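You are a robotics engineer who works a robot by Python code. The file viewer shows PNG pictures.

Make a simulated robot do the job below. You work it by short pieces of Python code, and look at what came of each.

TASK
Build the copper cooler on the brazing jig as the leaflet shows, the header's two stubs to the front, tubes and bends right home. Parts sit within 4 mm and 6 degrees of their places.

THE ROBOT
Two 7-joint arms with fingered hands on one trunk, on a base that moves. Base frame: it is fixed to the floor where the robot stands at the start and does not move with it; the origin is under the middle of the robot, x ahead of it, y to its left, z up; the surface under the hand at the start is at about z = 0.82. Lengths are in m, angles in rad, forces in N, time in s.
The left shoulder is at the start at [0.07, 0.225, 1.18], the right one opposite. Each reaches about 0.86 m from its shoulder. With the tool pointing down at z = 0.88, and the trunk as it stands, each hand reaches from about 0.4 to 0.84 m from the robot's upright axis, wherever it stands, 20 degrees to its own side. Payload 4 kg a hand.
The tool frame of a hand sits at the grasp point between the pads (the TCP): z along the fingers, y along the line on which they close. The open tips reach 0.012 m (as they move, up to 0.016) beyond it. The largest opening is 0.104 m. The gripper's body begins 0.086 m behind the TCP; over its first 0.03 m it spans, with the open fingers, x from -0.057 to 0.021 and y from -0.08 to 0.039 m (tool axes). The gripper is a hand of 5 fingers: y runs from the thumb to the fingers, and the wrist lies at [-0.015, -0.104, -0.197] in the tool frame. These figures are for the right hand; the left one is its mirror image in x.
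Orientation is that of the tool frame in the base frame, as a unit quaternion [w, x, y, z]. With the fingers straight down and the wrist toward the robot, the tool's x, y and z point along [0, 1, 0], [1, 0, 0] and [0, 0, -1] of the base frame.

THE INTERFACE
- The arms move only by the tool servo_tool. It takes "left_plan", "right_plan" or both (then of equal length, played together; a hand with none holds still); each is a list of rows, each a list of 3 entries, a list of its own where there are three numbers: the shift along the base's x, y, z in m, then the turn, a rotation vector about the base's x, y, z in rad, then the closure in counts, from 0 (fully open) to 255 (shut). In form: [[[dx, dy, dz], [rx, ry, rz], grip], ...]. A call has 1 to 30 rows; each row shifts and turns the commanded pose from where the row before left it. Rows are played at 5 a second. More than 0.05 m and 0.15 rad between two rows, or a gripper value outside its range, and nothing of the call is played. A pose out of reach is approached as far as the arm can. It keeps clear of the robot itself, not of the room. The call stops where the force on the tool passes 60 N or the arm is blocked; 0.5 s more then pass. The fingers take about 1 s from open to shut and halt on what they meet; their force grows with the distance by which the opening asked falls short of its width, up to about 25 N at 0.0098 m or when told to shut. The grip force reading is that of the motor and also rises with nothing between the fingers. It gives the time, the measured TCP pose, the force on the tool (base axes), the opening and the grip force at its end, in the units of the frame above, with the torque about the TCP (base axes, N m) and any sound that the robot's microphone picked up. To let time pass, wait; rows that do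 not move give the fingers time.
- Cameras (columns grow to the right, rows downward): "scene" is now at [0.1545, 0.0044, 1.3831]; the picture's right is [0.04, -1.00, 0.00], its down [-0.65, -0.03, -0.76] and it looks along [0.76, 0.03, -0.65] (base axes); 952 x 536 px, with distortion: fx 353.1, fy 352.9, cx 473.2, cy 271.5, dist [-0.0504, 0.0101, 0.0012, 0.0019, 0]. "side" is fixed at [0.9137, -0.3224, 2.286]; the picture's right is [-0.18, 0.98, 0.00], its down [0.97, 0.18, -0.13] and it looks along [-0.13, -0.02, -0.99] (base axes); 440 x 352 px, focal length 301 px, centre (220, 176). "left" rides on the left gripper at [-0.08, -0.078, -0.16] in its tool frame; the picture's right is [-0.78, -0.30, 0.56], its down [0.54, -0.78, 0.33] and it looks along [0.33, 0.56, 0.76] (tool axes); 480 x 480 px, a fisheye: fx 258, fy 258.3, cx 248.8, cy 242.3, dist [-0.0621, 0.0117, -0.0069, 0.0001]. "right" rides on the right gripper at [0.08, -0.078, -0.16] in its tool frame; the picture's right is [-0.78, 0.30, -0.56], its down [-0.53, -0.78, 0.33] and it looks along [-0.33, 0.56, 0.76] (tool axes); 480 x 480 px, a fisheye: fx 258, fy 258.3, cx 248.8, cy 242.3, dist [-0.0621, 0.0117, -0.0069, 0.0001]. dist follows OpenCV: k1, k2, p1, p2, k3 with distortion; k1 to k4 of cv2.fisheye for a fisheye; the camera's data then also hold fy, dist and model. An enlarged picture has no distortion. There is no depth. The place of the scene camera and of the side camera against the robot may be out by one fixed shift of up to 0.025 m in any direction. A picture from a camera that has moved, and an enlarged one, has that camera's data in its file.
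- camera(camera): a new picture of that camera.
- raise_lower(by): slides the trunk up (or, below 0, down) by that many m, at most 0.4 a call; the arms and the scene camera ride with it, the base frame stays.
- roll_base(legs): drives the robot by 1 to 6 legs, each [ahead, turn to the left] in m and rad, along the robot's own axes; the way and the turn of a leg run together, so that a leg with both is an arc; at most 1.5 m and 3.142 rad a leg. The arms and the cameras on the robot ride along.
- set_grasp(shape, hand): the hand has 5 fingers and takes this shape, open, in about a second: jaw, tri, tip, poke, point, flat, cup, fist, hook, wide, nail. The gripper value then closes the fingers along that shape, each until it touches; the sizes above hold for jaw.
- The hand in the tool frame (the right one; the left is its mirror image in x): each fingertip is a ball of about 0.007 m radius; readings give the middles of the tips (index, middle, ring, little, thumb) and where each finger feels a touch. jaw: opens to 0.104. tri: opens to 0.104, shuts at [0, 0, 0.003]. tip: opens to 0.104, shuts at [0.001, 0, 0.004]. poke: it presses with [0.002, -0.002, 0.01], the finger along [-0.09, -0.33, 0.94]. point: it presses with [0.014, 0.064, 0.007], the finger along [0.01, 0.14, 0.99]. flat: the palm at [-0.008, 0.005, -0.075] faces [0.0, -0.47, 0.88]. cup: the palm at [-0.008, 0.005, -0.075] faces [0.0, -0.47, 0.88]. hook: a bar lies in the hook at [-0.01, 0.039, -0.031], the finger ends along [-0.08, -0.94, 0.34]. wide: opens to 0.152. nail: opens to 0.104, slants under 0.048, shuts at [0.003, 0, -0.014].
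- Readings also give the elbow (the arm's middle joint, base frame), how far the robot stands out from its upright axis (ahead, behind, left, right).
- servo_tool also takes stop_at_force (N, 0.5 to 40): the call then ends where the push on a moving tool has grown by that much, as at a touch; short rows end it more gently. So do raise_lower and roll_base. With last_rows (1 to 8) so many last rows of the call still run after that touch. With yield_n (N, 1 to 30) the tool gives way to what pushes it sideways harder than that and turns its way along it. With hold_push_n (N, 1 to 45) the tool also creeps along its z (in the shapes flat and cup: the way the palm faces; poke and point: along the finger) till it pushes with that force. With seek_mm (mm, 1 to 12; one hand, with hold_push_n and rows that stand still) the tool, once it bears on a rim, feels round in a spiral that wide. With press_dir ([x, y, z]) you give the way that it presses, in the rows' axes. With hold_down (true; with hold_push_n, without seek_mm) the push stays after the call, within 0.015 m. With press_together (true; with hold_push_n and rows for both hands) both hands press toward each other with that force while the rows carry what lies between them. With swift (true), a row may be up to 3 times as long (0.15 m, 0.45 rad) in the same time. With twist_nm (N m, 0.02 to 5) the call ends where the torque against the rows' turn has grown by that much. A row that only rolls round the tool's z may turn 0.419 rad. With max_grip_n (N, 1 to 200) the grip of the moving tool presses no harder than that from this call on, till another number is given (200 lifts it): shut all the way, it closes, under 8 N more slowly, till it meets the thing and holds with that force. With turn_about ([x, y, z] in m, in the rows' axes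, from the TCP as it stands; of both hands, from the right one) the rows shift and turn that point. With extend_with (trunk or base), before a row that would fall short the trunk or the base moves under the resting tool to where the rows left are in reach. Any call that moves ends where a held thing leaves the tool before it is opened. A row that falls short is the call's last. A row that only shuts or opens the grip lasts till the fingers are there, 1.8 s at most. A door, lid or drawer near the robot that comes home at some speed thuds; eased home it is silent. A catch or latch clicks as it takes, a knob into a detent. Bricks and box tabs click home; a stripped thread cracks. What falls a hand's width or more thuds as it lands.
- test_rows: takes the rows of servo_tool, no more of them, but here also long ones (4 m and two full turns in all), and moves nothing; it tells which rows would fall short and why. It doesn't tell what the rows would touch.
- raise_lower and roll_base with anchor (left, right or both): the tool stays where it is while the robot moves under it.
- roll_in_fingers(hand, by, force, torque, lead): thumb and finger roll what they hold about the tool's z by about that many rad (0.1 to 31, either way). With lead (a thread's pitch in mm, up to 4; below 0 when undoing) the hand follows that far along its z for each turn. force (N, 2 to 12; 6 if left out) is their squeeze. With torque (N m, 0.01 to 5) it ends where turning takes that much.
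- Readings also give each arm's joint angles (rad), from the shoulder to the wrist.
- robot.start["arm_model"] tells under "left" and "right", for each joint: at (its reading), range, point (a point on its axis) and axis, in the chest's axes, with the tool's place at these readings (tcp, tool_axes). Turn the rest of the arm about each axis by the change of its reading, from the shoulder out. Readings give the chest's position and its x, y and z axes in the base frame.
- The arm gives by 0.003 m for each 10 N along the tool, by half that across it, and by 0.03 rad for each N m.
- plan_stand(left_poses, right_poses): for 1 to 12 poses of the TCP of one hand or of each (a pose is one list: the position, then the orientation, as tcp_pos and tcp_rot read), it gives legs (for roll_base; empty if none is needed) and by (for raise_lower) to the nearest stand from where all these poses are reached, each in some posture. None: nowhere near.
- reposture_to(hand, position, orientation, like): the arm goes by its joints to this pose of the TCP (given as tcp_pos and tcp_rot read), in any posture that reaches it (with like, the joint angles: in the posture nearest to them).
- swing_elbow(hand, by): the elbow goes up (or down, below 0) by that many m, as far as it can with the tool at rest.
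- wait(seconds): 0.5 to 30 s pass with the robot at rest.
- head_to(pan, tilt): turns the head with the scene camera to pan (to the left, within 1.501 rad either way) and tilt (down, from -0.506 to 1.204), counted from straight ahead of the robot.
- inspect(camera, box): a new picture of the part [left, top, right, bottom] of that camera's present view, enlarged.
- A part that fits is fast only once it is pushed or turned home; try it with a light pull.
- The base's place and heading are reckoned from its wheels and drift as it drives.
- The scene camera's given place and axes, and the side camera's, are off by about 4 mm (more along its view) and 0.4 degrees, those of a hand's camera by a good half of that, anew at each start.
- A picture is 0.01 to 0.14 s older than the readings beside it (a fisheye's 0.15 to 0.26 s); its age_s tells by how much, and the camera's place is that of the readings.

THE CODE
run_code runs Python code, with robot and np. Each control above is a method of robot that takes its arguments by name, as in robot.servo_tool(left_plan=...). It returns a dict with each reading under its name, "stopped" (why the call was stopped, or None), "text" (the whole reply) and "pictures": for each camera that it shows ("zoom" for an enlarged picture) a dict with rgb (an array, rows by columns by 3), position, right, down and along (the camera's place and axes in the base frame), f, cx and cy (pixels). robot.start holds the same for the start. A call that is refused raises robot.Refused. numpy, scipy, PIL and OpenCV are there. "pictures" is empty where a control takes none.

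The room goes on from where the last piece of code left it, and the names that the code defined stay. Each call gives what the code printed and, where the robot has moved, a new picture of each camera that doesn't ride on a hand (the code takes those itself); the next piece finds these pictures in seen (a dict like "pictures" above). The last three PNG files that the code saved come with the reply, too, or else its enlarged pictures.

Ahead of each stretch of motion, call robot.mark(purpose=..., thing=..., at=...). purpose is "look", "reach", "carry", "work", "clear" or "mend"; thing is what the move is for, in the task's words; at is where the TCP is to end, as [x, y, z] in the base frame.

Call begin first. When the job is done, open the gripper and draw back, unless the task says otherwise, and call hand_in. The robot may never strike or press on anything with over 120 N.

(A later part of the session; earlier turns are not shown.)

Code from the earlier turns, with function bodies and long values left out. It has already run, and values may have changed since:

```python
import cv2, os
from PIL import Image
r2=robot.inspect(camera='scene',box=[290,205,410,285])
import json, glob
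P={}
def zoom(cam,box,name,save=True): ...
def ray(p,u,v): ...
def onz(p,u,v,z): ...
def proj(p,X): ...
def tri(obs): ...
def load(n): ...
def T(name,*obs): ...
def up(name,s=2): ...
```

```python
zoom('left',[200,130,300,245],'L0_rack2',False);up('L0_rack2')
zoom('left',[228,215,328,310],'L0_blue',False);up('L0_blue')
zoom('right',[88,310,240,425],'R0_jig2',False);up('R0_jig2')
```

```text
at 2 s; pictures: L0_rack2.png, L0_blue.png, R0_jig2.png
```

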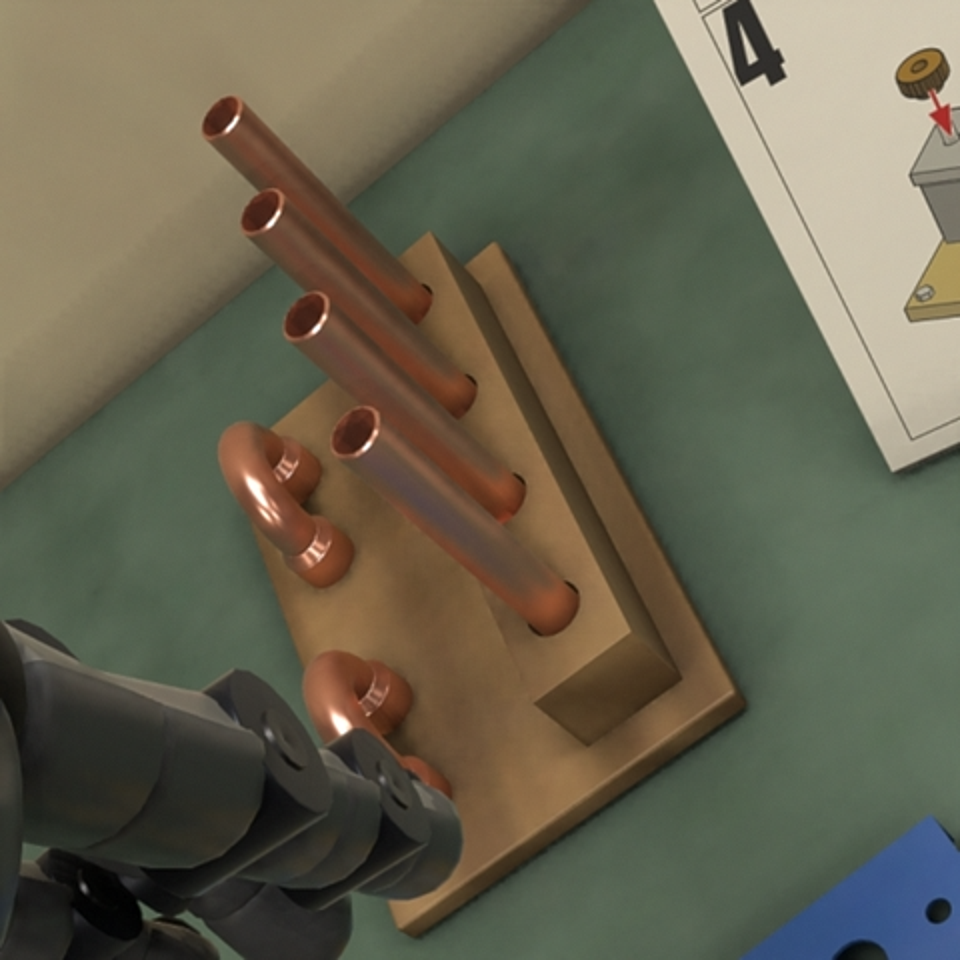

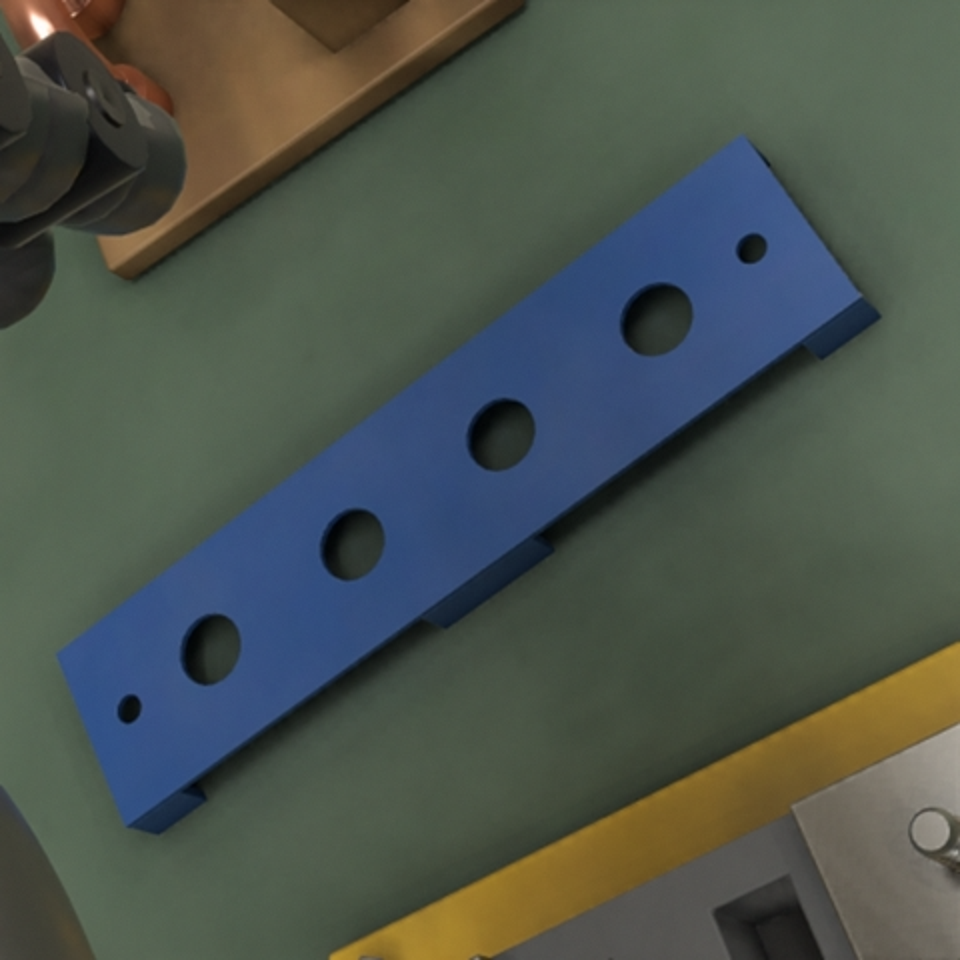

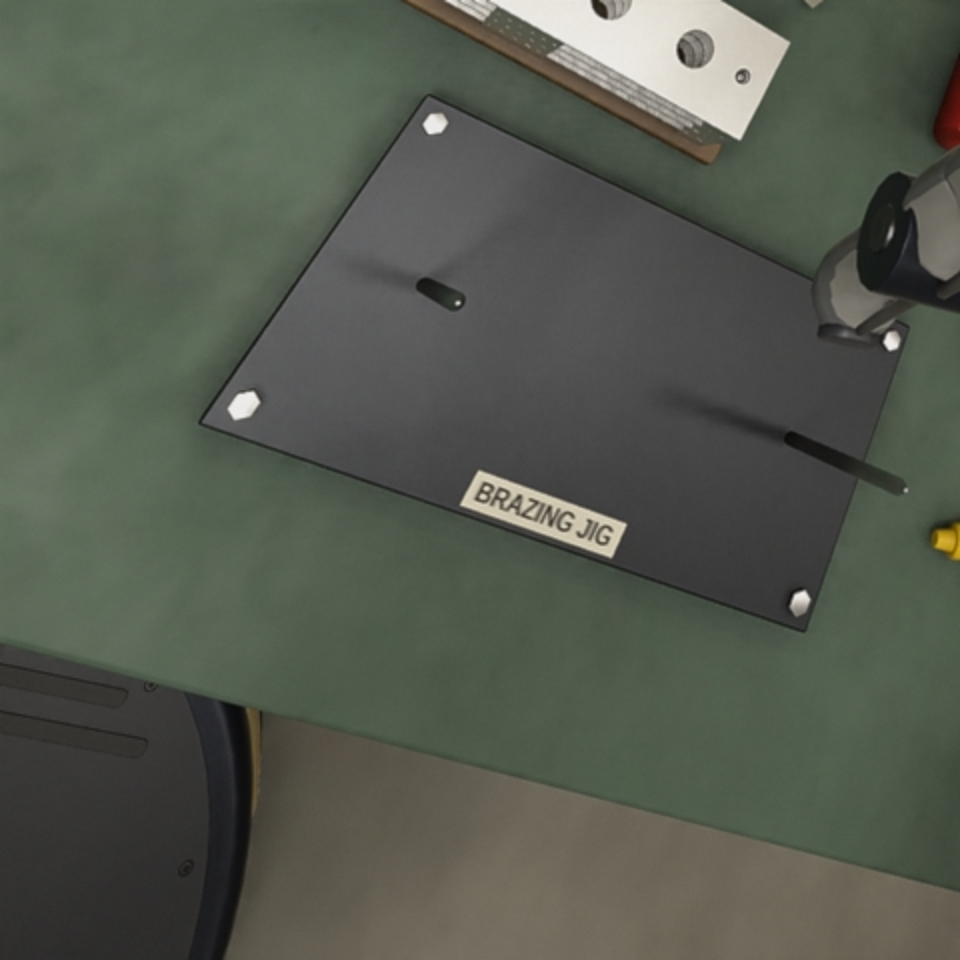

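```python
from scipy.optimize import least_squares
from scipy.spatial.transform import Rotation as Rot
CAM={'S':'scene','D':'side','L':'left','R':'right'}
cal={c:np.zeros(9) for c in 'SDLR'}   # rot(3, cam frame), trans(3, cam frame), base shift(3)
def corr(p,c):
    M=np.stack([p['right'],p['down'],p['along']],1)
    U,_,Vt=np.linalg.svd(M); M=U@Vt
    M2=M@Rot.from_rotvec(c[:3]).as_matrix()
    q=dict(p); q['position']=np.array(p['position'])+M@c[3:6]+c[6:9]
    q['right'],q['down'],q['along']=M2[:,0],M2[:,1],M2[:,2]
    return q
def C(n): return corr(P[n],cal[n[0]])
OBS=[]
def ob(view,s,**pts):
    for k,(u,v) in pts.items(): OBS.append((view,k,u/s,v/s))
ob('R0_fins',1,fpL=(148.5,126.5),fpR=(418.5,283),f1=(191,151),f2=(259.5,190.5),f3=(324,228),f4=(384.5,263),fBL=(158.5,81),fFL=(93,149),fBR=(453,259),fFR=(416,329),tipL=(213.5,446),bBL=(197.5,317))
ob('L0_fins',1,fpL=(72.5,318.5),fpR=(330,173),f1=(103.5,301.5),f2=(159,270),f3=(220,235.5),f4=(287.5,197),fBL=(42.5,311),fFL=(75,344),fBR=(321,147),fFR=(388,175),tipL=(444,273),bBL=(229,344),bFL=(365.5,444),baseL=(343,366))
ob('R0_jig2',2,bBL=(435,124),bFL=(243.5,405),bFR=(799.5,603),bBR=(891.5,341),tipL=(458,302),tipR=(906,490),baseL=(423,286),baseR=(791,438))
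ob('S0_jig',1,fpL=(184,112.5),fpR=(453.5,131.5),f1=(221,115.5),f2=(285,120),f3=(349.5,124.5),f4=(414.5,129),tipL=(367.5,226),tipR=(713,238),baseL=(352,332),baseR=(654,351),bBL=(300,251),bFR=(739,440),bFL=(297,410),bBR=(682.5,273.5))
ob('S1_jig',1,fpL=(96,422.5),fpR=(492,156.5),f1=(164.5,377),f2=(269,306),f3=(362.5,243),f4=(446.5,187),tipL=(421,337),tipR=(751,70),baseL=(505,429),baseR=(786,179),bBL=(394,411),bFR=(879,186),bBR=(776,100))
ob('D_jig',2,fpL=(741,555.5),fpR=(366.5,467),f1=(688,543),f2=(598.5,522),f3=(509,500.5),f4=(419.5,479),bFR=(126,93),bBR=(82.5,298.5),tipR=(193,142),baseR=(167.5,211))
ob('D_rack',2,upL=(586.5,144.5),upR=(303,119),u1=(546,140.5),u2=(478.5,134.5),u3=(411,128.5),u4=(343,123),t1=(456.5,341),t2=(448,423),t3=(439.5,510),t4=(429.5,597),rFR=(313,275),rFL=(514,309))
ob('L0_blue',2,upL=(129,708.5),upR=(751.5,248),u1=(210.5,649.5),u2=(352.5,544.5),u3=(501,434.5),u4=(656.5,319))
ob('R0_rack',2,upL=(82.5,734.5),upR=(440.5,892.5),u1=(142,761),u2=(236,802),u3=(320.5,840),u4=(398,874),t1=(478,632),t2=(536,609),t3=(588,593),t4=(631,577))
ob('L0_rack2',2,t1=(356,432),t2=(307,316),t3=(263,212),t4=(223,118))
ob('S0_left',1,upL=(608.5,315),upR=(790,308),u1=(634.5,314),u2=(678,312.5),u3=(721.5,311),u4=(765,309),t1=(755,128),t2=(770,103),t3=(784,82),t4=(797,62))
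ob('S1_head',1,hpL=(299.5,357.5),hpR=(616.5,181.5),h1=(349.5,329.5),h2=(429.5,285),h3=(504.5,243.5),h4=(576,203.5))
ob('S0_right',1,hpL=(193.5,123.5),hpR=(360,122),h1=(216.5,123.5),h2=(256.5,123),h3=(296,122.5),h4=(336,122))
ob('D_head',1,hpL=(335,193),hpR=(76.5,160.5),h1=(298.5,188.5),h2=(236.5,180.5),h3=(175,173),h4=(113,165))
OBS=[o for o in OBS if not o[1].startswith('rF')]
def BA(OBS,extra=None,verbose=True):
    names=sorted({o[1] for o in OBS}); 
    X0=[tri([(C(v),u,w) for v,k,u,w in OBS if k==n])[0] for n in names]
    x0=np.concatenate([np.concatenate([cal[c] for c in 'SDLR']),np.ravel(X0)])
    sig={'S':[.005]*3+[.003,.003,.005]+[.015]*3,'D':[.005]*3+[.003,.003,.005]+[.015]*3,'L':[.003]*3+[.0015,.0015,.0025]+[1e-5]*3,'R':[.003]*3+[.0015,.0015,.0025]+[1e-5]*3}
    views=sorted({o[0] for o in OBS})
    def res(x,det=False):
        cs={c:x[9*i:9*i+9] for i,c in enumerate('SDLR')}
        X=dict(zip(names,x[36:].reshape(-1,3))); r=[];D={}
        for v in views:
            oo=[o for o in OBS if o[0]==v]
            e=proj(corr(P[v],cs[v[0]]),[X[o[1]] for o in oo])-np.array([o[2:] for o in oo])
            r.append(e.ravel()/0.7); D[v]=(np.sqrt((e**2).mean()),oo[np.argmax(np.abs(e).max(1))][1],np.abs(e).max())
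        for c in 'SDLR': r.append(cs[c]/np.array(sig[c]))
        if extra: r.append(np.array(extra(X)))
        return (cs,X,D) if det else np.concatenate(r)
    s=least_squares(res,x0,x_scale=0.001,loss='soft_l1',f_scale=2.0)
    cs,X,D=res(s.x,True)
    if verbose:
        for c in cs: print(c,cs[c])
        for v in D: print(v,'%.2f %s %.2f'%D[v])
    return cs,X
def extra0(X):
    r=[]
    for grp in (['fpL','fpR','f1','f2','f3','f4','fBL','fBR','fFL','fFR'],['bBL','bBR','bFL','bFR'],['upL','upR','u1','u2','u3','u4'],['t1','t2','t3','t4'],['hpL','hpR','h1','h2','h3','h4'],['tipL','tipR'],['baseL','baseR']):
        z=np.array([X[k][2] for k in grp]); r+=list((z-z.mean())/0.0002)
    for a in 'LR': r+=list((X['tip'+a]-X['base'+a])[:2]/0.0005)
    d=[np.linalg.norm(X[a+'L']-X[a+'R']) for a in ('fp','up','hp','tip')]
    r+=list((np.array(d)-np.mean(d))/0.0003)
    return r
cs,X=BA(OBS,extra0); cal.update(cs)
for k in X: print(k,X[k])
print([np.linalg.norm(X[a+'L']-X[a+'R']) for a in ('fp','up','hp','tip')],np.linalg.norm(X['f1']-X['f4'])/3)
```

```text
S [ 0.0035  0.0037  0.0026  0.0013  0.0018 -0.0063  0.0076 -0.0095 -0.0069]
D [-0.0009 -0.0019  0.0024 -0.0003  0.0002  0.0007  0.0054 -0.0079 -0.0072]
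L [-0.0033  0.0004 -0.0048 -0.0007 -0.0003  0.0029  0.      0.     -0.    ]
R [ 0.0042 -0.001   0.0049  0.0003  0.0011 -0.002  -0.     -0.      0.    ]
D_head 0.21 hpL 0.48
D_jig 0.46 tipR 1.41
D_rack 0.23 t2 0.74
L0_blue 0.10 upR 0.16
L0_fins 0.46 baseL 1.50
L0_rack2 0.15 t2 0.25
R0_fins 0.23 tipL 0.66
R0_jig2 0.56 tipR 1.60
R0_rack 0.23 t2 0.59
S0_jig 0.77 tipR 3.38
S0_left 0.33 t2 0.85
S0_right 0.30 hpR 0.70
S1_head 0.15 hpR 0.32
S1_jig 0.84 tipR 2.87
bBL [ 0.539  -0.0395  0.8386]
bBR [ 0.5305 -0.2875  0.8386]
bFL [ 0.4298 -0.0357  0.8387]
bFR [ 0.4213 -0.284   0.8386]
baseL [ 0.4831 -0.0703  0.8356]
baseR [ 0.4771 -0.2534  0.8355]
f1 [0.6104 0.0158 0.8903]
f2 [ 0.6081 -0.0278  0.8904]
f3 [ 0.6055 -0.0716  0.8904]
f4 [ 0.6029 -0.1154  0.8904]
fBL [0.6373 0.0526 0.8903]
fBR [ 0.6252 -0.1557  0.8903]
fFL [0.588  0.056  0.8904]
fFR [ 0.5757 -0.1524  0.8904]
fpL [0.6121 0.0416 0.8904]
fpR [ 0.6015 -0.1413  0.8903]
h1 [ 0.9462 -0.5493  0.8473]
h2 [ 0.9486 -0.5931  0.8473]
h3 [ 0.9511 -0.6365  0.8473]
h4 [ 0.9535 -0.6803  0.8473]
hpL [ 0.9447 -0.5233  0.8473]
hpR [ 0.9549 -0.7063  0.8473]
t1 [0.7796 0.3231 0.9644]
t2 [0.8289 0.3235 0.9645]
t3 [0.8787 0.3238 0.9644]
t4 [0.9284 0.3241 0.9644]
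tipL [ 0.4831 -0.0702  0.9431]
tipR [ 0.4776 -0.2539  0.9454]
u1 [0.6271 0.4291 0.8361]
u2 [0.6311 0.3855 0.8361]
u3 [0.6351 0.3418 0.8361]
u4 [0.6393 0.2981 0.8361]
upL [0.625  0.455  0.8361]
upR [0.6417 0.2724 0.8361]
[np.float64(0.18320373978406515), np.float64(0.18340434877741976), np.float64(0.18328749190522944), np.float64(0.18374568948907424)] 0.04380579556233918
at 2 s; pictures: none, as the robot has not moved
```

```python
def extra0(X):
    r=[]
    for grp in (['fpL','fpR','f1','f2','f3','f4','fBL','fBR','fFL','fFR'],['bBL','bBR','bFL','bFR'],['upL','upR','u1','u2','u3','u4'],['t1','t2','t3','t4'],['hpL','hpR','h1','h2','h3','h4'],['baseL','baseR']):
        z=np.array([X[k][2] for k in grp]); r+=list((z-z.mean())/0.0002)
    for a in 'LR': r+=list((X['tip'+a]-X['base'+a])[:2]/0.0005)
    d=[np.linalg.norm((X[a+'L']-X[a+'R'])[:2]) for a in ('fp','up','hp','tip')]
    r+=list((np.array(d)-np.mean(d))/0.0003)
    return r
cs,X=BA(OBS,extra0); cal.update(cs)
for k in X: print(k,X[k])
P['S0']=load('000_scene');P['S1']=load('009_scene');P['D0']=load('000_side');P['L0']=load('000_left');P['R0']=load('000_right')
def T(name,*obs):
    Y,e=tri([(C(n),u,v) for n,u,v in obs]); print(name,Y,e); return Y
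T('leaf TL',('S0',401,146),('R0_rack',803/2,567/2),('D_rack',279/2,562/2))
T('leaf BL',('S0',386.5,275),('R0_rack',635/2,843/2),('L0_rack2',893/2,471/2))
T('leaf BR',('S0_jig',481,122),('R0_fins',470,234),('L0_fins',273,171))
T('leaf TR',('S0',594,170),('S1',187,246))
T('blue FR bottom',('L0_blue',881/2,316/2),('S0_left',801,333))
T('blue FL bottom',('L0_blue',157/2,834/2),('S0_left',590,342))
T('blue FR top',('L0_blue',862/2,296/2),('S0_left',802,325))
T('head FL bottom',('S1_head',327,433),('S0_right',185,154))
T('head FL top',('S1_head',314,390),('S0_right',191,137))
T('head BL top',('S1_head',239,356),('S0_right',172,111),('D_head',358.5,160+72))
T('rack FR',('L0_rack2',745/2,706/2),('R0_rack',523/2,812/2))
for uv in [(0,432),(400,470),(900,505)]: print('edge',onz(C('S0'),*uv,0.822))
for uv in [(0,48),(240,101),(439,145)]: print('edge D',onz(C('D0'),*uv,0.822))
for uv in [(0,195),(200,240),(430,285)]: print('wall D',onz(C('D0'),*uv,0.822))
for uv in [(447,535),(187,507),(790,533)]: print('leg floor',onz(C('S0'),*uv,0))
for uv in [(430,478),(455,480)]:
    o,d=ray(C('S0'),*uv); print('leg',o,d)
T('valve knob',('S0_right',545,140),('D0',133,165))
```

```text
S [ 0.0042  0.0036  0.0023  0.001   0.002  -0.0068  0.0078 -0.0103 -0.0072]
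D [-0.0009 -0.0024  0.0024 -0.0003  0.0002  0.0007  0.0051 -0.0074 -0.0075]
L [-0.0021  0.0009 -0.0054 -0.0006  0.0001  0.0033  0.      0.     -0.    ]
R [ 0.0037 -0.0008  0.0043  0.0006  0.0008 -0.0021 -0.     -0.      0.    ]
D_head 0.17 hpL 0.40
D_jig 0.15 tipR 0.35
D_rack 0.24 t2 0.74
L0_blue 0.09 upR 0.20
L0_fins 0.37 baseL 1.24
L0_rack2 0.16 t1 0.32
R0_fins 0.18 fFR 0.34
R0_jig2 0.27 bBR 0.50
R0_rack 0.23 t2 0.60
S0_jig 0.39 baseR 1.01
S0_left 0.32 t2 1.01
S0_right 0.32 hpR 0.87
S1_head 0.13 hpL 0.19
S1_jig 0.38 baseR 1.13
bBL [ 0.5391 -0.0399  0.8387]
bBR [ 0.5306 -0.2879  0.8387]
bFL [ 0.4299 -0.036   0.8387]
bFR [ 0.4214 -0.2845  0.8387]
baseL [ 0.4833 -0.0707  0.8357]
baseR [ 0.477  -0.2537  0.8357]
f1 [0.6105 0.0155 0.8904]
f2 [ 0.6081 -0.0282  0.8904]
f3 [ 0.6056 -0.0719  0.8904]
f4 [ 0.603  -0.1157  0.8904]
fBL [0.6374 0.0523 0.8904]
fBR [ 0.6253 -0.1561  0.8904]
fFL [0.5881 0.0556 0.8904]
fFR [ 0.5758 -0.1528  0.8904]
fpL [0.6121 0.0412 0.8904]
fpR [ 0.6016 -0.1415  0.8904]
h1 [ 0.946  -0.5494  0.848 ]
h2 [ 0.9484 -0.5931  0.848 ]
h3 [ 0.9509 -0.6365  0.848 ]
h4 [ 0.9534 -0.6803  0.848 ]
hpL [ 0.9445 -0.5234  0.848 ]
hpR [ 0.9547 -0.7062  0.848 ]
t1 [0.7794 0.3226 0.9645]
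t2 [0.8287 0.3231 0.9646]
t3 [0.8785 0.3233 0.9645]
t4 [0.9282 0.3237 0.9645]
tipL [ 0.4833 -0.0709  0.9417]
tipR [ 0.4771 -0.2537  0.949 ]
u1 [0.627  0.4284 0.8364]
u2 [0.631  0.3849 0.8364]
u3 [0.635  0.3412 0.8364]
u4 [0.6392 0.2976 0.8364]
upL [0.6249 0.4542 0.8364]
upR [0.6417 0.2719 0.8364]
leaf TL [0.9238 0.1834 1.0858] [0.0009, 0.0006, 0.0004]
leaf BL [0.7787 0.2221 0.828 ] [0.0011, 0.0015, 0.001]
leaf BR [ 0.6676 -0.1804  0.8288] [0.0009, 0.0002, 0.0007]
leaf TR [ 0.8163 -0.22    1.084 ] [0.0007, 0.0007]
blue FR bottom [0.6177 0.2564 0.8251] [0.0004, 0.0004]
blue FL bottom [0.5978 0.4632 0.8261] [0.0001, 0.0001]
blue FR top [0.6219 0.2562 0.8313] [0.0016, 0.0016]
head FL bottom [ 0.917  -0.5113  0.8268] [0.0, 0.0]
head FL top [ 0.9301 -0.5179  0.8401] [0.0001, 0.0001]
head BL top [ 0.9661 -0.5061  0.8493] [0.0026, 0.0018, 0.0043]
rack FR [0.7438 0.2955 0.8234] [0.0016, 0.0016]
edge [0.3704 0.7885 0.822 ]
edge [0.3518 0.1084 0.822 ]
edge [ 0.3236 -0.6039  0.822 ]
edge D [ 0.2774 -1.6106  0.822 ]
edge D [ 0.3375 -0.3377  0.822 ]
edge D [0.3852 0.6682 0.822 ]
wall D [ 1.0141 -1.4019  0.822 ]
wall D [ 1.0499 -0.4068  0.822 ]
wall D [1.0591 0.6846 0.822 ]
leg floor [0.4483 0.0892 0.    ]
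leg floor [0.4764 1.0005 0.    ]
leg floor [ 0.4806 -1.0417  0.    ]
leg [ 0.1559 -0.0072  1.3788] [ 0.3161  0.118  -0.9414]
leg [ 0.1559 -0.0072  1.3788] [ 0.3161  0.0565 -0.947 ]
valve knob [ 0.7802 -0.7433  0.9473] [0.0181, 0.0181]
at 2 s; pictures: none, as the robot has not moved
```

```python
zoom('side',[240,0,400,130],'D_base',False);up('D_base')
zoom('left',[330,280,480,480],'L0_base',False);up('L0_base')
zoom('right',[0,330,170,480],'R0_base',False);up('R0_base')
qd=[0,0.7071,0.7071,0]
print(robot.plan_stand(right_poses=[[0.95,-0.615,0.84]+qd,[0.95,-0.615,0.98]+qd]))
print(robot.plan_stand(right_poses=[[0.95,-0.615,0.84]+qd,[0.48,-0.16,0.85]+qd,[0.48,-0.16,0.98]+qd]))
print(robot.plan_stand(left_poses=[[0.93,0.32,0.95]+qd,[0.93,0.32,1.0]+qd,[0.48,-0.22,1.07]+qd,[0.48,-0.22,0.95]+qd]))
```

```text
{'stopped': None, 'text': 'legs: [[0.0, -0.785], [0.4243, 0.0], [0.0, 0.785]]\nby: 0.0', 'legs': [[0.0, -0.785], [0.4243, 0.0], [0.0, 0.785]], 'by': 0.0, 'pictures': {}}
{'stopped': None, 'text': 'legs: [[0.0, -1.03], [0.4373, 0.0], [0.0, 1.292]]\nby: 0.0', 'legs': [[0.0, -1.03], [0.4373, 0.0], [0.0, 1.292]], 'by': 0.0, 'pictures': {}}
{'stopped': None, 'text': 'legs: [[0.0, 0.983], [0.2704, 0.0], [0.0, -2.03]]\nby: 0.0', 'legs': [[0.0, 0.983], [0.2704, 0.0], [0.0, -2.03]], 'by': 0.0, 'pictures': {}}
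at 2 s; pictures: scene, side, D_base.png, L0_base.png, R0_base.png
```

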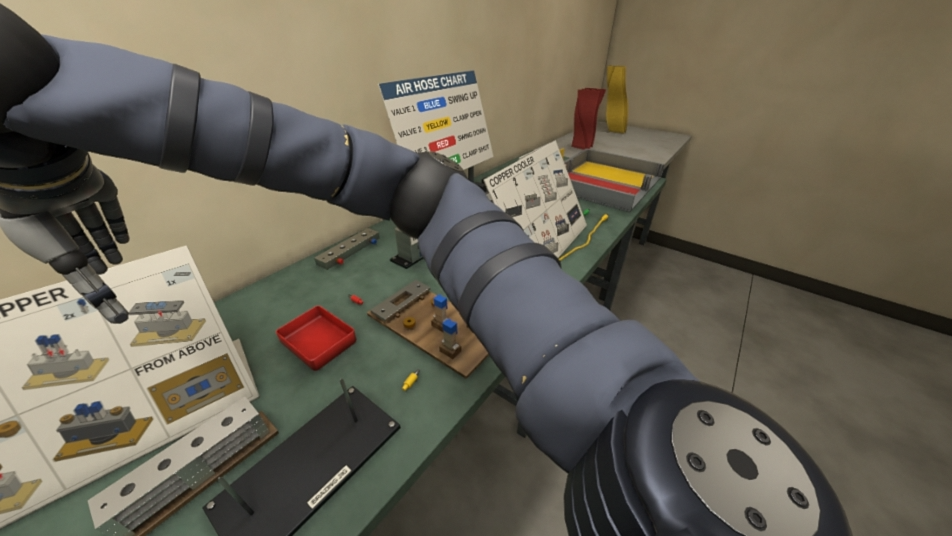

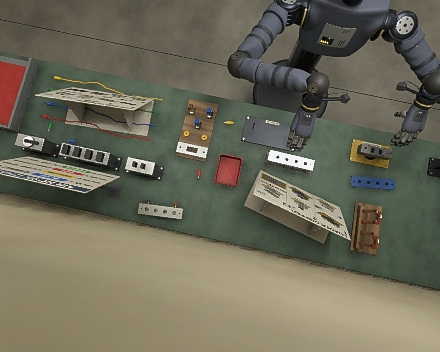

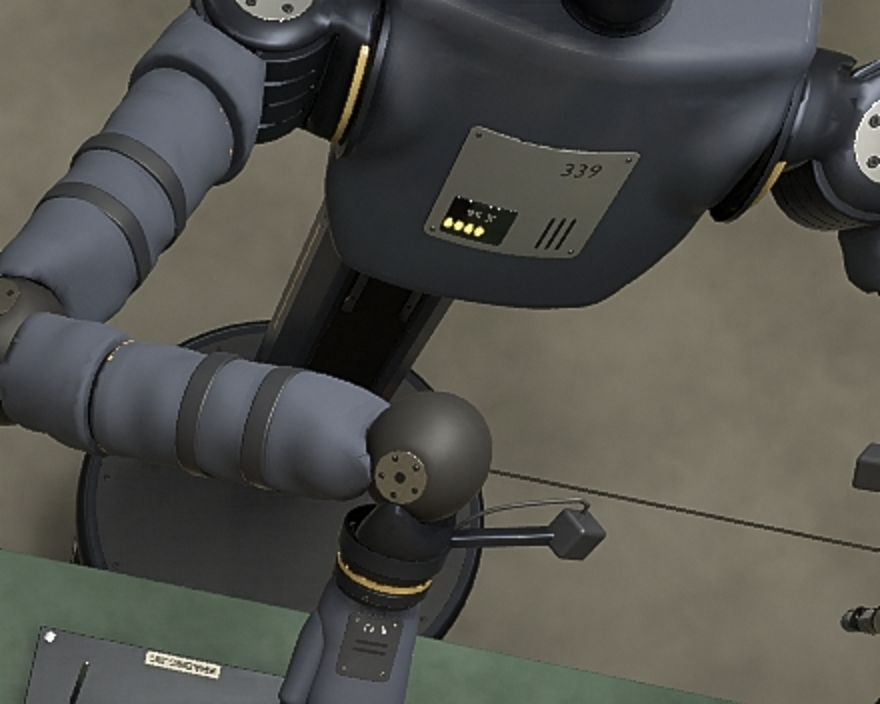

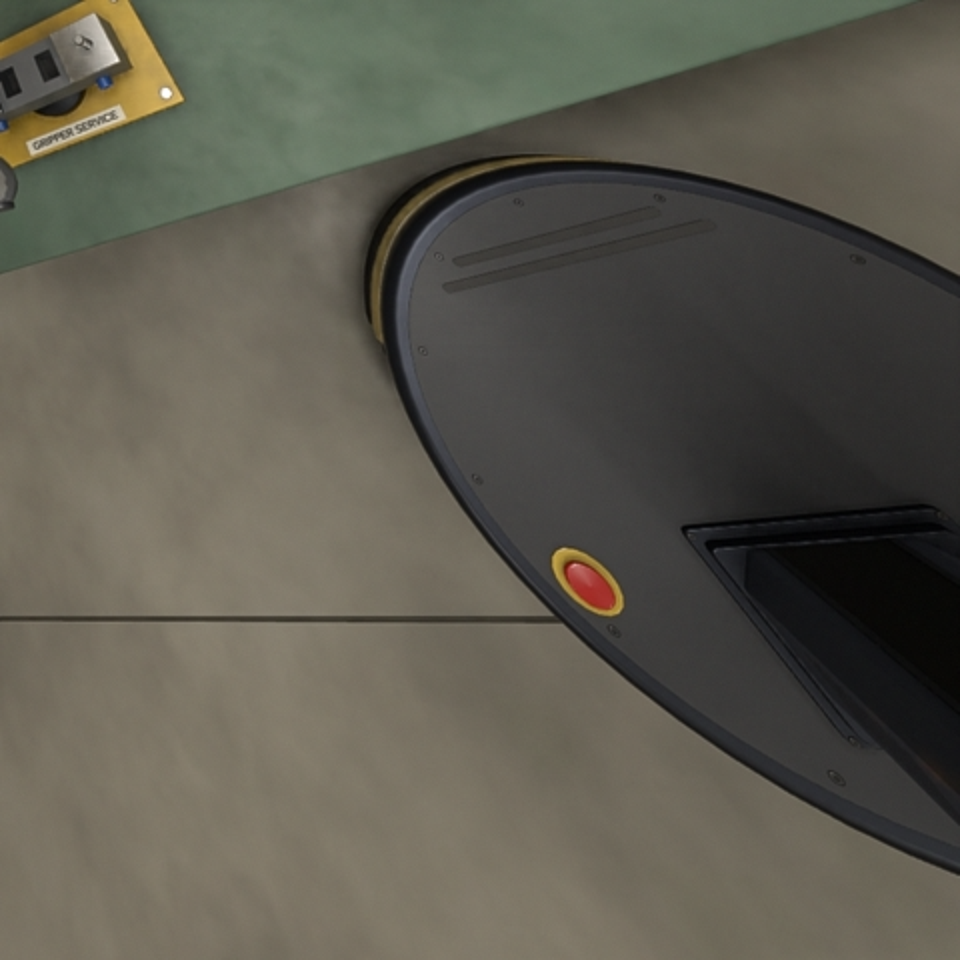

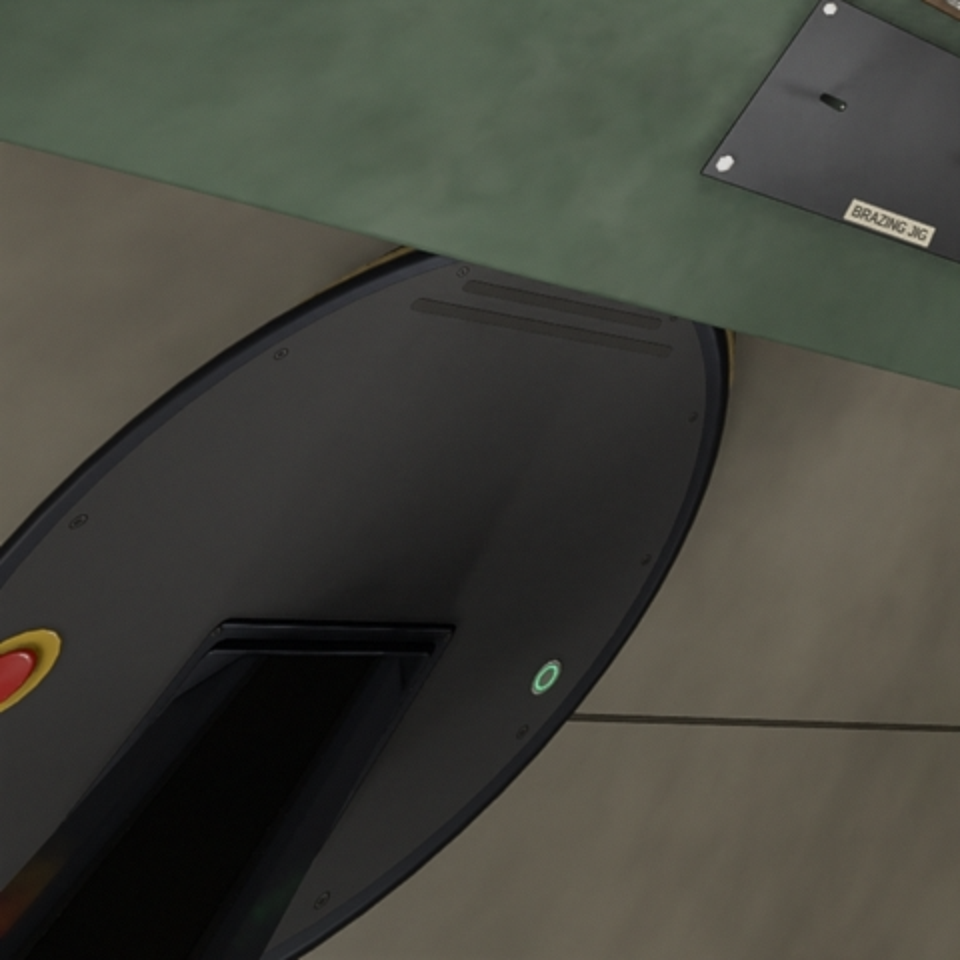

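```python
AM=robot.start['arm_model']
def fk(side,q):
    m=AM[side]; Rm=np.eye(3); t=np.zeros(3); pts=[]
    for i in range(7):
        p=np.array(m['point'][i]); a=np.array(m['axis'][i]); a=a/np.linalg.norm(a)
        pts.append(Rm@p+t)
        Ri=Rot.from_rotvec(a*(q[i]-m['at'][i])).as_matrix()
        t=Rm@(p-Ri@p)+t; Rm=Rm@Ri
    return Rm@np.array(m['tcp'])+t, Rm@np.array(m['tool_axes']).T, np.array(pts)
def Rz(a): return Rot.from_rotvec([0,0,a]).as_matrix()
R0=np.array([[0,1,0],[1,0,0],[0,0,-1.]])
def tool(yaw=0,pitch=0,roll=0):
    # pitch>0: fingers lean forward (along tool y)
    return Rz(yaw)@Rot.from_rotvec([0,-pitch,0]).as_matrix()@Rot.from_rotvec([roll,0,0]).as_matrix()@R0
def ik(side,pos,Rt,stand=(0,0,0,1.18),q0=None):
    Rb=Rz(stand[2]); pc=Rb.T@(np.array(pos)-np.array([stand[0],stand[1],stand[3]])); Rc=Rb.T@Rt
    rg=np.array(AM[side]['range']); q0=np.clip(AM[side]['at'] if q0 is None else q0,rg[:,0]+1e-3,rg[:,1]-1e-3)
    def f(q):
        p,Rm,_=fk(side,q)
        return np.concatenate([(p-pc)*100,Rot.from_matrix(Rm@Rc.T).as_rotvec()*20,0.02*(q-q0)])
    s=least_squares(f,q0,bounds=(rg[:,0],rg[:,1]))
    p,Rm,pts=fk(side,s.x)
    W=pts@Rb.T+np.array([stand[0],stand[1],stand[3]])
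    return s.x,np.linalg.norm(p-pc),np.linalg.norm(Rot.from_matrix(Rm@Rc.T).as_rotvec()),W
def show(side,pos,Rt,stand,q0=None):
    q,e,er,W=ik(side,pos,Rt,stand,q0); print(side,np.array(pos),'err %.3f %.3f'%(e,er),'q',np.round(q,2),'elbow',np.round(W[3],2),'wrist',np.round(W[5],2)); return q
p,Rm,pts=fk('right',AM['right']['at']); print(np.linalg.norm(pts[3]-pts[1]),np.linalg.norm(pts[5]-pts[3]))
def arc(st,a,t):
    x,y,h=st[:3]
    if abs(t)<1e-6: return (x+a*np.cos(h),y+a*np.sin(h),h,st[3])
    r=a/t; return (x+r*(np.sin(h+t)-np.sin(h)),y-r*(np.cos(h+t)-np.cos(h)),h+t,st[3])
for st in [(0.2,-0.2,0,1.18),(0.2,-0.2,-0.3,1.18),(0.22,-0.25,-0.0,1.18),(0.2,-0.3,0,1.18),(0.2,-0.3,-0.5,1.18),(0.2,-0.3,-0.98,1.18),(0.22,-0.2,0.3,1.18),(0.2,-0.25,0,1.12)]:
    print(st)
    for pit in (0,0.25):
        show('right',[0.95,-0.615,0.84],tool(0.055,pit),st)
```

```text
0.3305477121385051 0.31068154113175117
(0.2, -0.2, 0, 1.18)
right [ 0.95  -0.615  0.84 ] err 0.009 0.078 q [ 1.39  0.68 -1.77  0.75 -1.57  0.58 -3.  ] elbow [ 0.53 -0.62  1.13] wrist [ 0.83 -0.62  1.04]
right [ 0.95  -0.615  0.84 ] err 0.001 0.007 q [ 1.35  0.78 -1.79  0.87 -1.57  0.29 -3.  ] elbow [ 0.51 -0.64  1.12] wrist [ 0.8  -0.64  1.01]
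(0.2, -0.2, -0.3, 1.18)
right [ 0.95  -0.615  0.84 ] err 0.032 0.189 q [ 1.39  0.18 -1.84  0.47 -1.57  0.51 -3.  ] elbow [ 0.5  -0.57  1.12] wrist [ 0.79 -0.59  1.03]
right [ 0.95  -0.615  0.84 ] err 0.018 0.111 q [ 1.35  0.24 -1.85  0.54 -1.57  0.28 -3.  ] elbow [ 0.48 -0.59  1.1 ] wrist [ 0.78 -0.61  1.  ]
(0.22, -0.25, -0.0, 1.18)
right [ 0.95  -0.615  0.84 ] err 0.000 0.000 q [ 1.16  0.67 -1.18  0.87 -1.98  0.82 -3.  ] elbow [ 0.54 -0.67  1.08] wrist [ 0.85 -0.64  1.04]
right [ 0.95  -0.615  0.84 ] err 0.000 0.000 q [ 1.11  0.82 -1.32  1.11 -2.19  0.5  -2.67] elbow [ 0.51 -0.7   1.08] wrist [ 0.8  -0.64  1.01]
(0.2, -0.3, 0, 1.18)
right [ 0.95  -0.615  0.84 ] err 0.000 0.000 q [ 1.19  0.55 -1.22  0.81 -2.03  0.82 -2.92] elbow [ 0.54 -0.68  1.08] wrist [ 0.85 -0.64  1.04]
right [ 0.95  -0.615  0.84 ] err 0.000 0.000 q [ 1.13  0.71 -1.33  1.07 -2.3   0.54 -2.55] elbow [ 0.51 -0.72  1.07] wrist [ 0.8  -0.64  1.01]
(0.2, -0.3, -0.5, 1.18)
right [ 0.95  -0.615  0.84 ] err 0.046 0.196 q [ 1.35 -0.24 -1.85  0.28 -1.57  0.5  -3.  ] elbow [ 0.47 -0.59  1.11] wrist [ 0.77 -0.61  1.03]
right [ 0.95  -0.615  0.84 ] err 0.029 0.108 q [ 1.31 -0.21 -1.87  0.3  -1.57  0.29 -3.  ] elbow [ 0.46 -0.6   1.09] wrist [ 0.76 -0.62  1.  ]
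(0.2, -0.3, -0.98, 1.18)
right [ 0.95  -0.615  0.84 ] err 0.149 0.394 q [ 1.21 -0.4  -1.57  0.62 -2.07  0.36 -2.95] elbow [ 0.33 -0.63  1.08] wrist [ 0.63 -0.63  1.01]
right [ 0.95  -0.615  0.84 ] err 0.138 0.264 q [ 1.17 -0.4  -1.57  0.6  -2.19  0.21 -2.86] elbow [ 0.33 -0.63  1.06] wrist [ 0.63 -0.63  0.99]
(0.22, -0.2, 0.3, 1.18)
right [ 0.95  -0.615  0.84 ] err 0.000 0.003 q [ 1.29  1.25 -1.67  1.1  -1.57  0.57 -3.  ] elbow [ 0.56 -0.65  1.14] wrist [ 0.85 -0.64  1.04]
right [ 0.95  -0.615  0.84 ] err 0.000 0.000 q [ 1.08  1.36 -1.53  1.27 -2.    0.26 -2.6 ] elbow [ 0.52 -0.68  1.14] wrist [ 0.8  -0.64  1.01]
(0.2, -0.25, 0, 1.12)
right [ 0.95  -0.615  0.84 ] err 0.000 0.002 q [ 1.48  0.66 -1.71  0.81 -1.57  0.74 -3.  ] elbow [ 0.54 -0.66  1.09] wrist [ 0.85 -0.64  1.04]
right [ 0.95  -0.615  0.84 ] err 0.000 0.000 q [ 1.19  0.8  -1.24  1.09 -2.1   0.62 -2.79] elbow [ 0.5  -0.7   1.03] wrist [ 0.8  -0.64  1.01]
at 2 s; pictures: none, as the robot has not moved
```

```python
P['S1_leaf']=load('010_zoom');P['D_leaf']=load('012_zoom');P['D_q']=load('005_zoom')
T('cool TL',('S1_leaf',243,193),('D_leaf',324,178))
T('cool TR',('S1_leaf',514,44),('D_leaf',28,132))
T('cool BR',('S1_leaf',631,369),('D_leaf',142,110))
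print('cool BL',onz(C('D_leaf'),381,147,0.828))
T('col FL',('L0_base',683/2,526/2),('R0_base',222/2,620/2))
T('col FR',('L0_base',937/2,507/2),('R0_base',455/2,626/2))
T('sign TL',('S1',378,83),('S0',901,67))
zoom('side',[115,140,175,190],'D_valve',False);up('D_valve')
zoom('side',[170,95,250,190],'D_board',False);up('D_board')
```

```text
cool TL [ 0.5591 -0.7542  1.0889] [0.0032, 0.0032]
cool TR [ 0.5697 -1.1794  1.0868] [0.0002, 0.0002]
cool BR [ 0.4197 -1.1807  0.8277] [0.0007, 0.0007]
cool BL [ 0.4118 -0.7599  0.828 ]
col FL [-0.0394  0.0882  0.286 ] [0.0003, 0.0003]
col FR [-0.0435 -0.0859  0.2793] [0.0005, 0.0005]
sign TL [ 0.9134 -0.7827  1.2677] [0.001, 0.001]
at 2 s; pictures: D_valve.png, D_board.png
```

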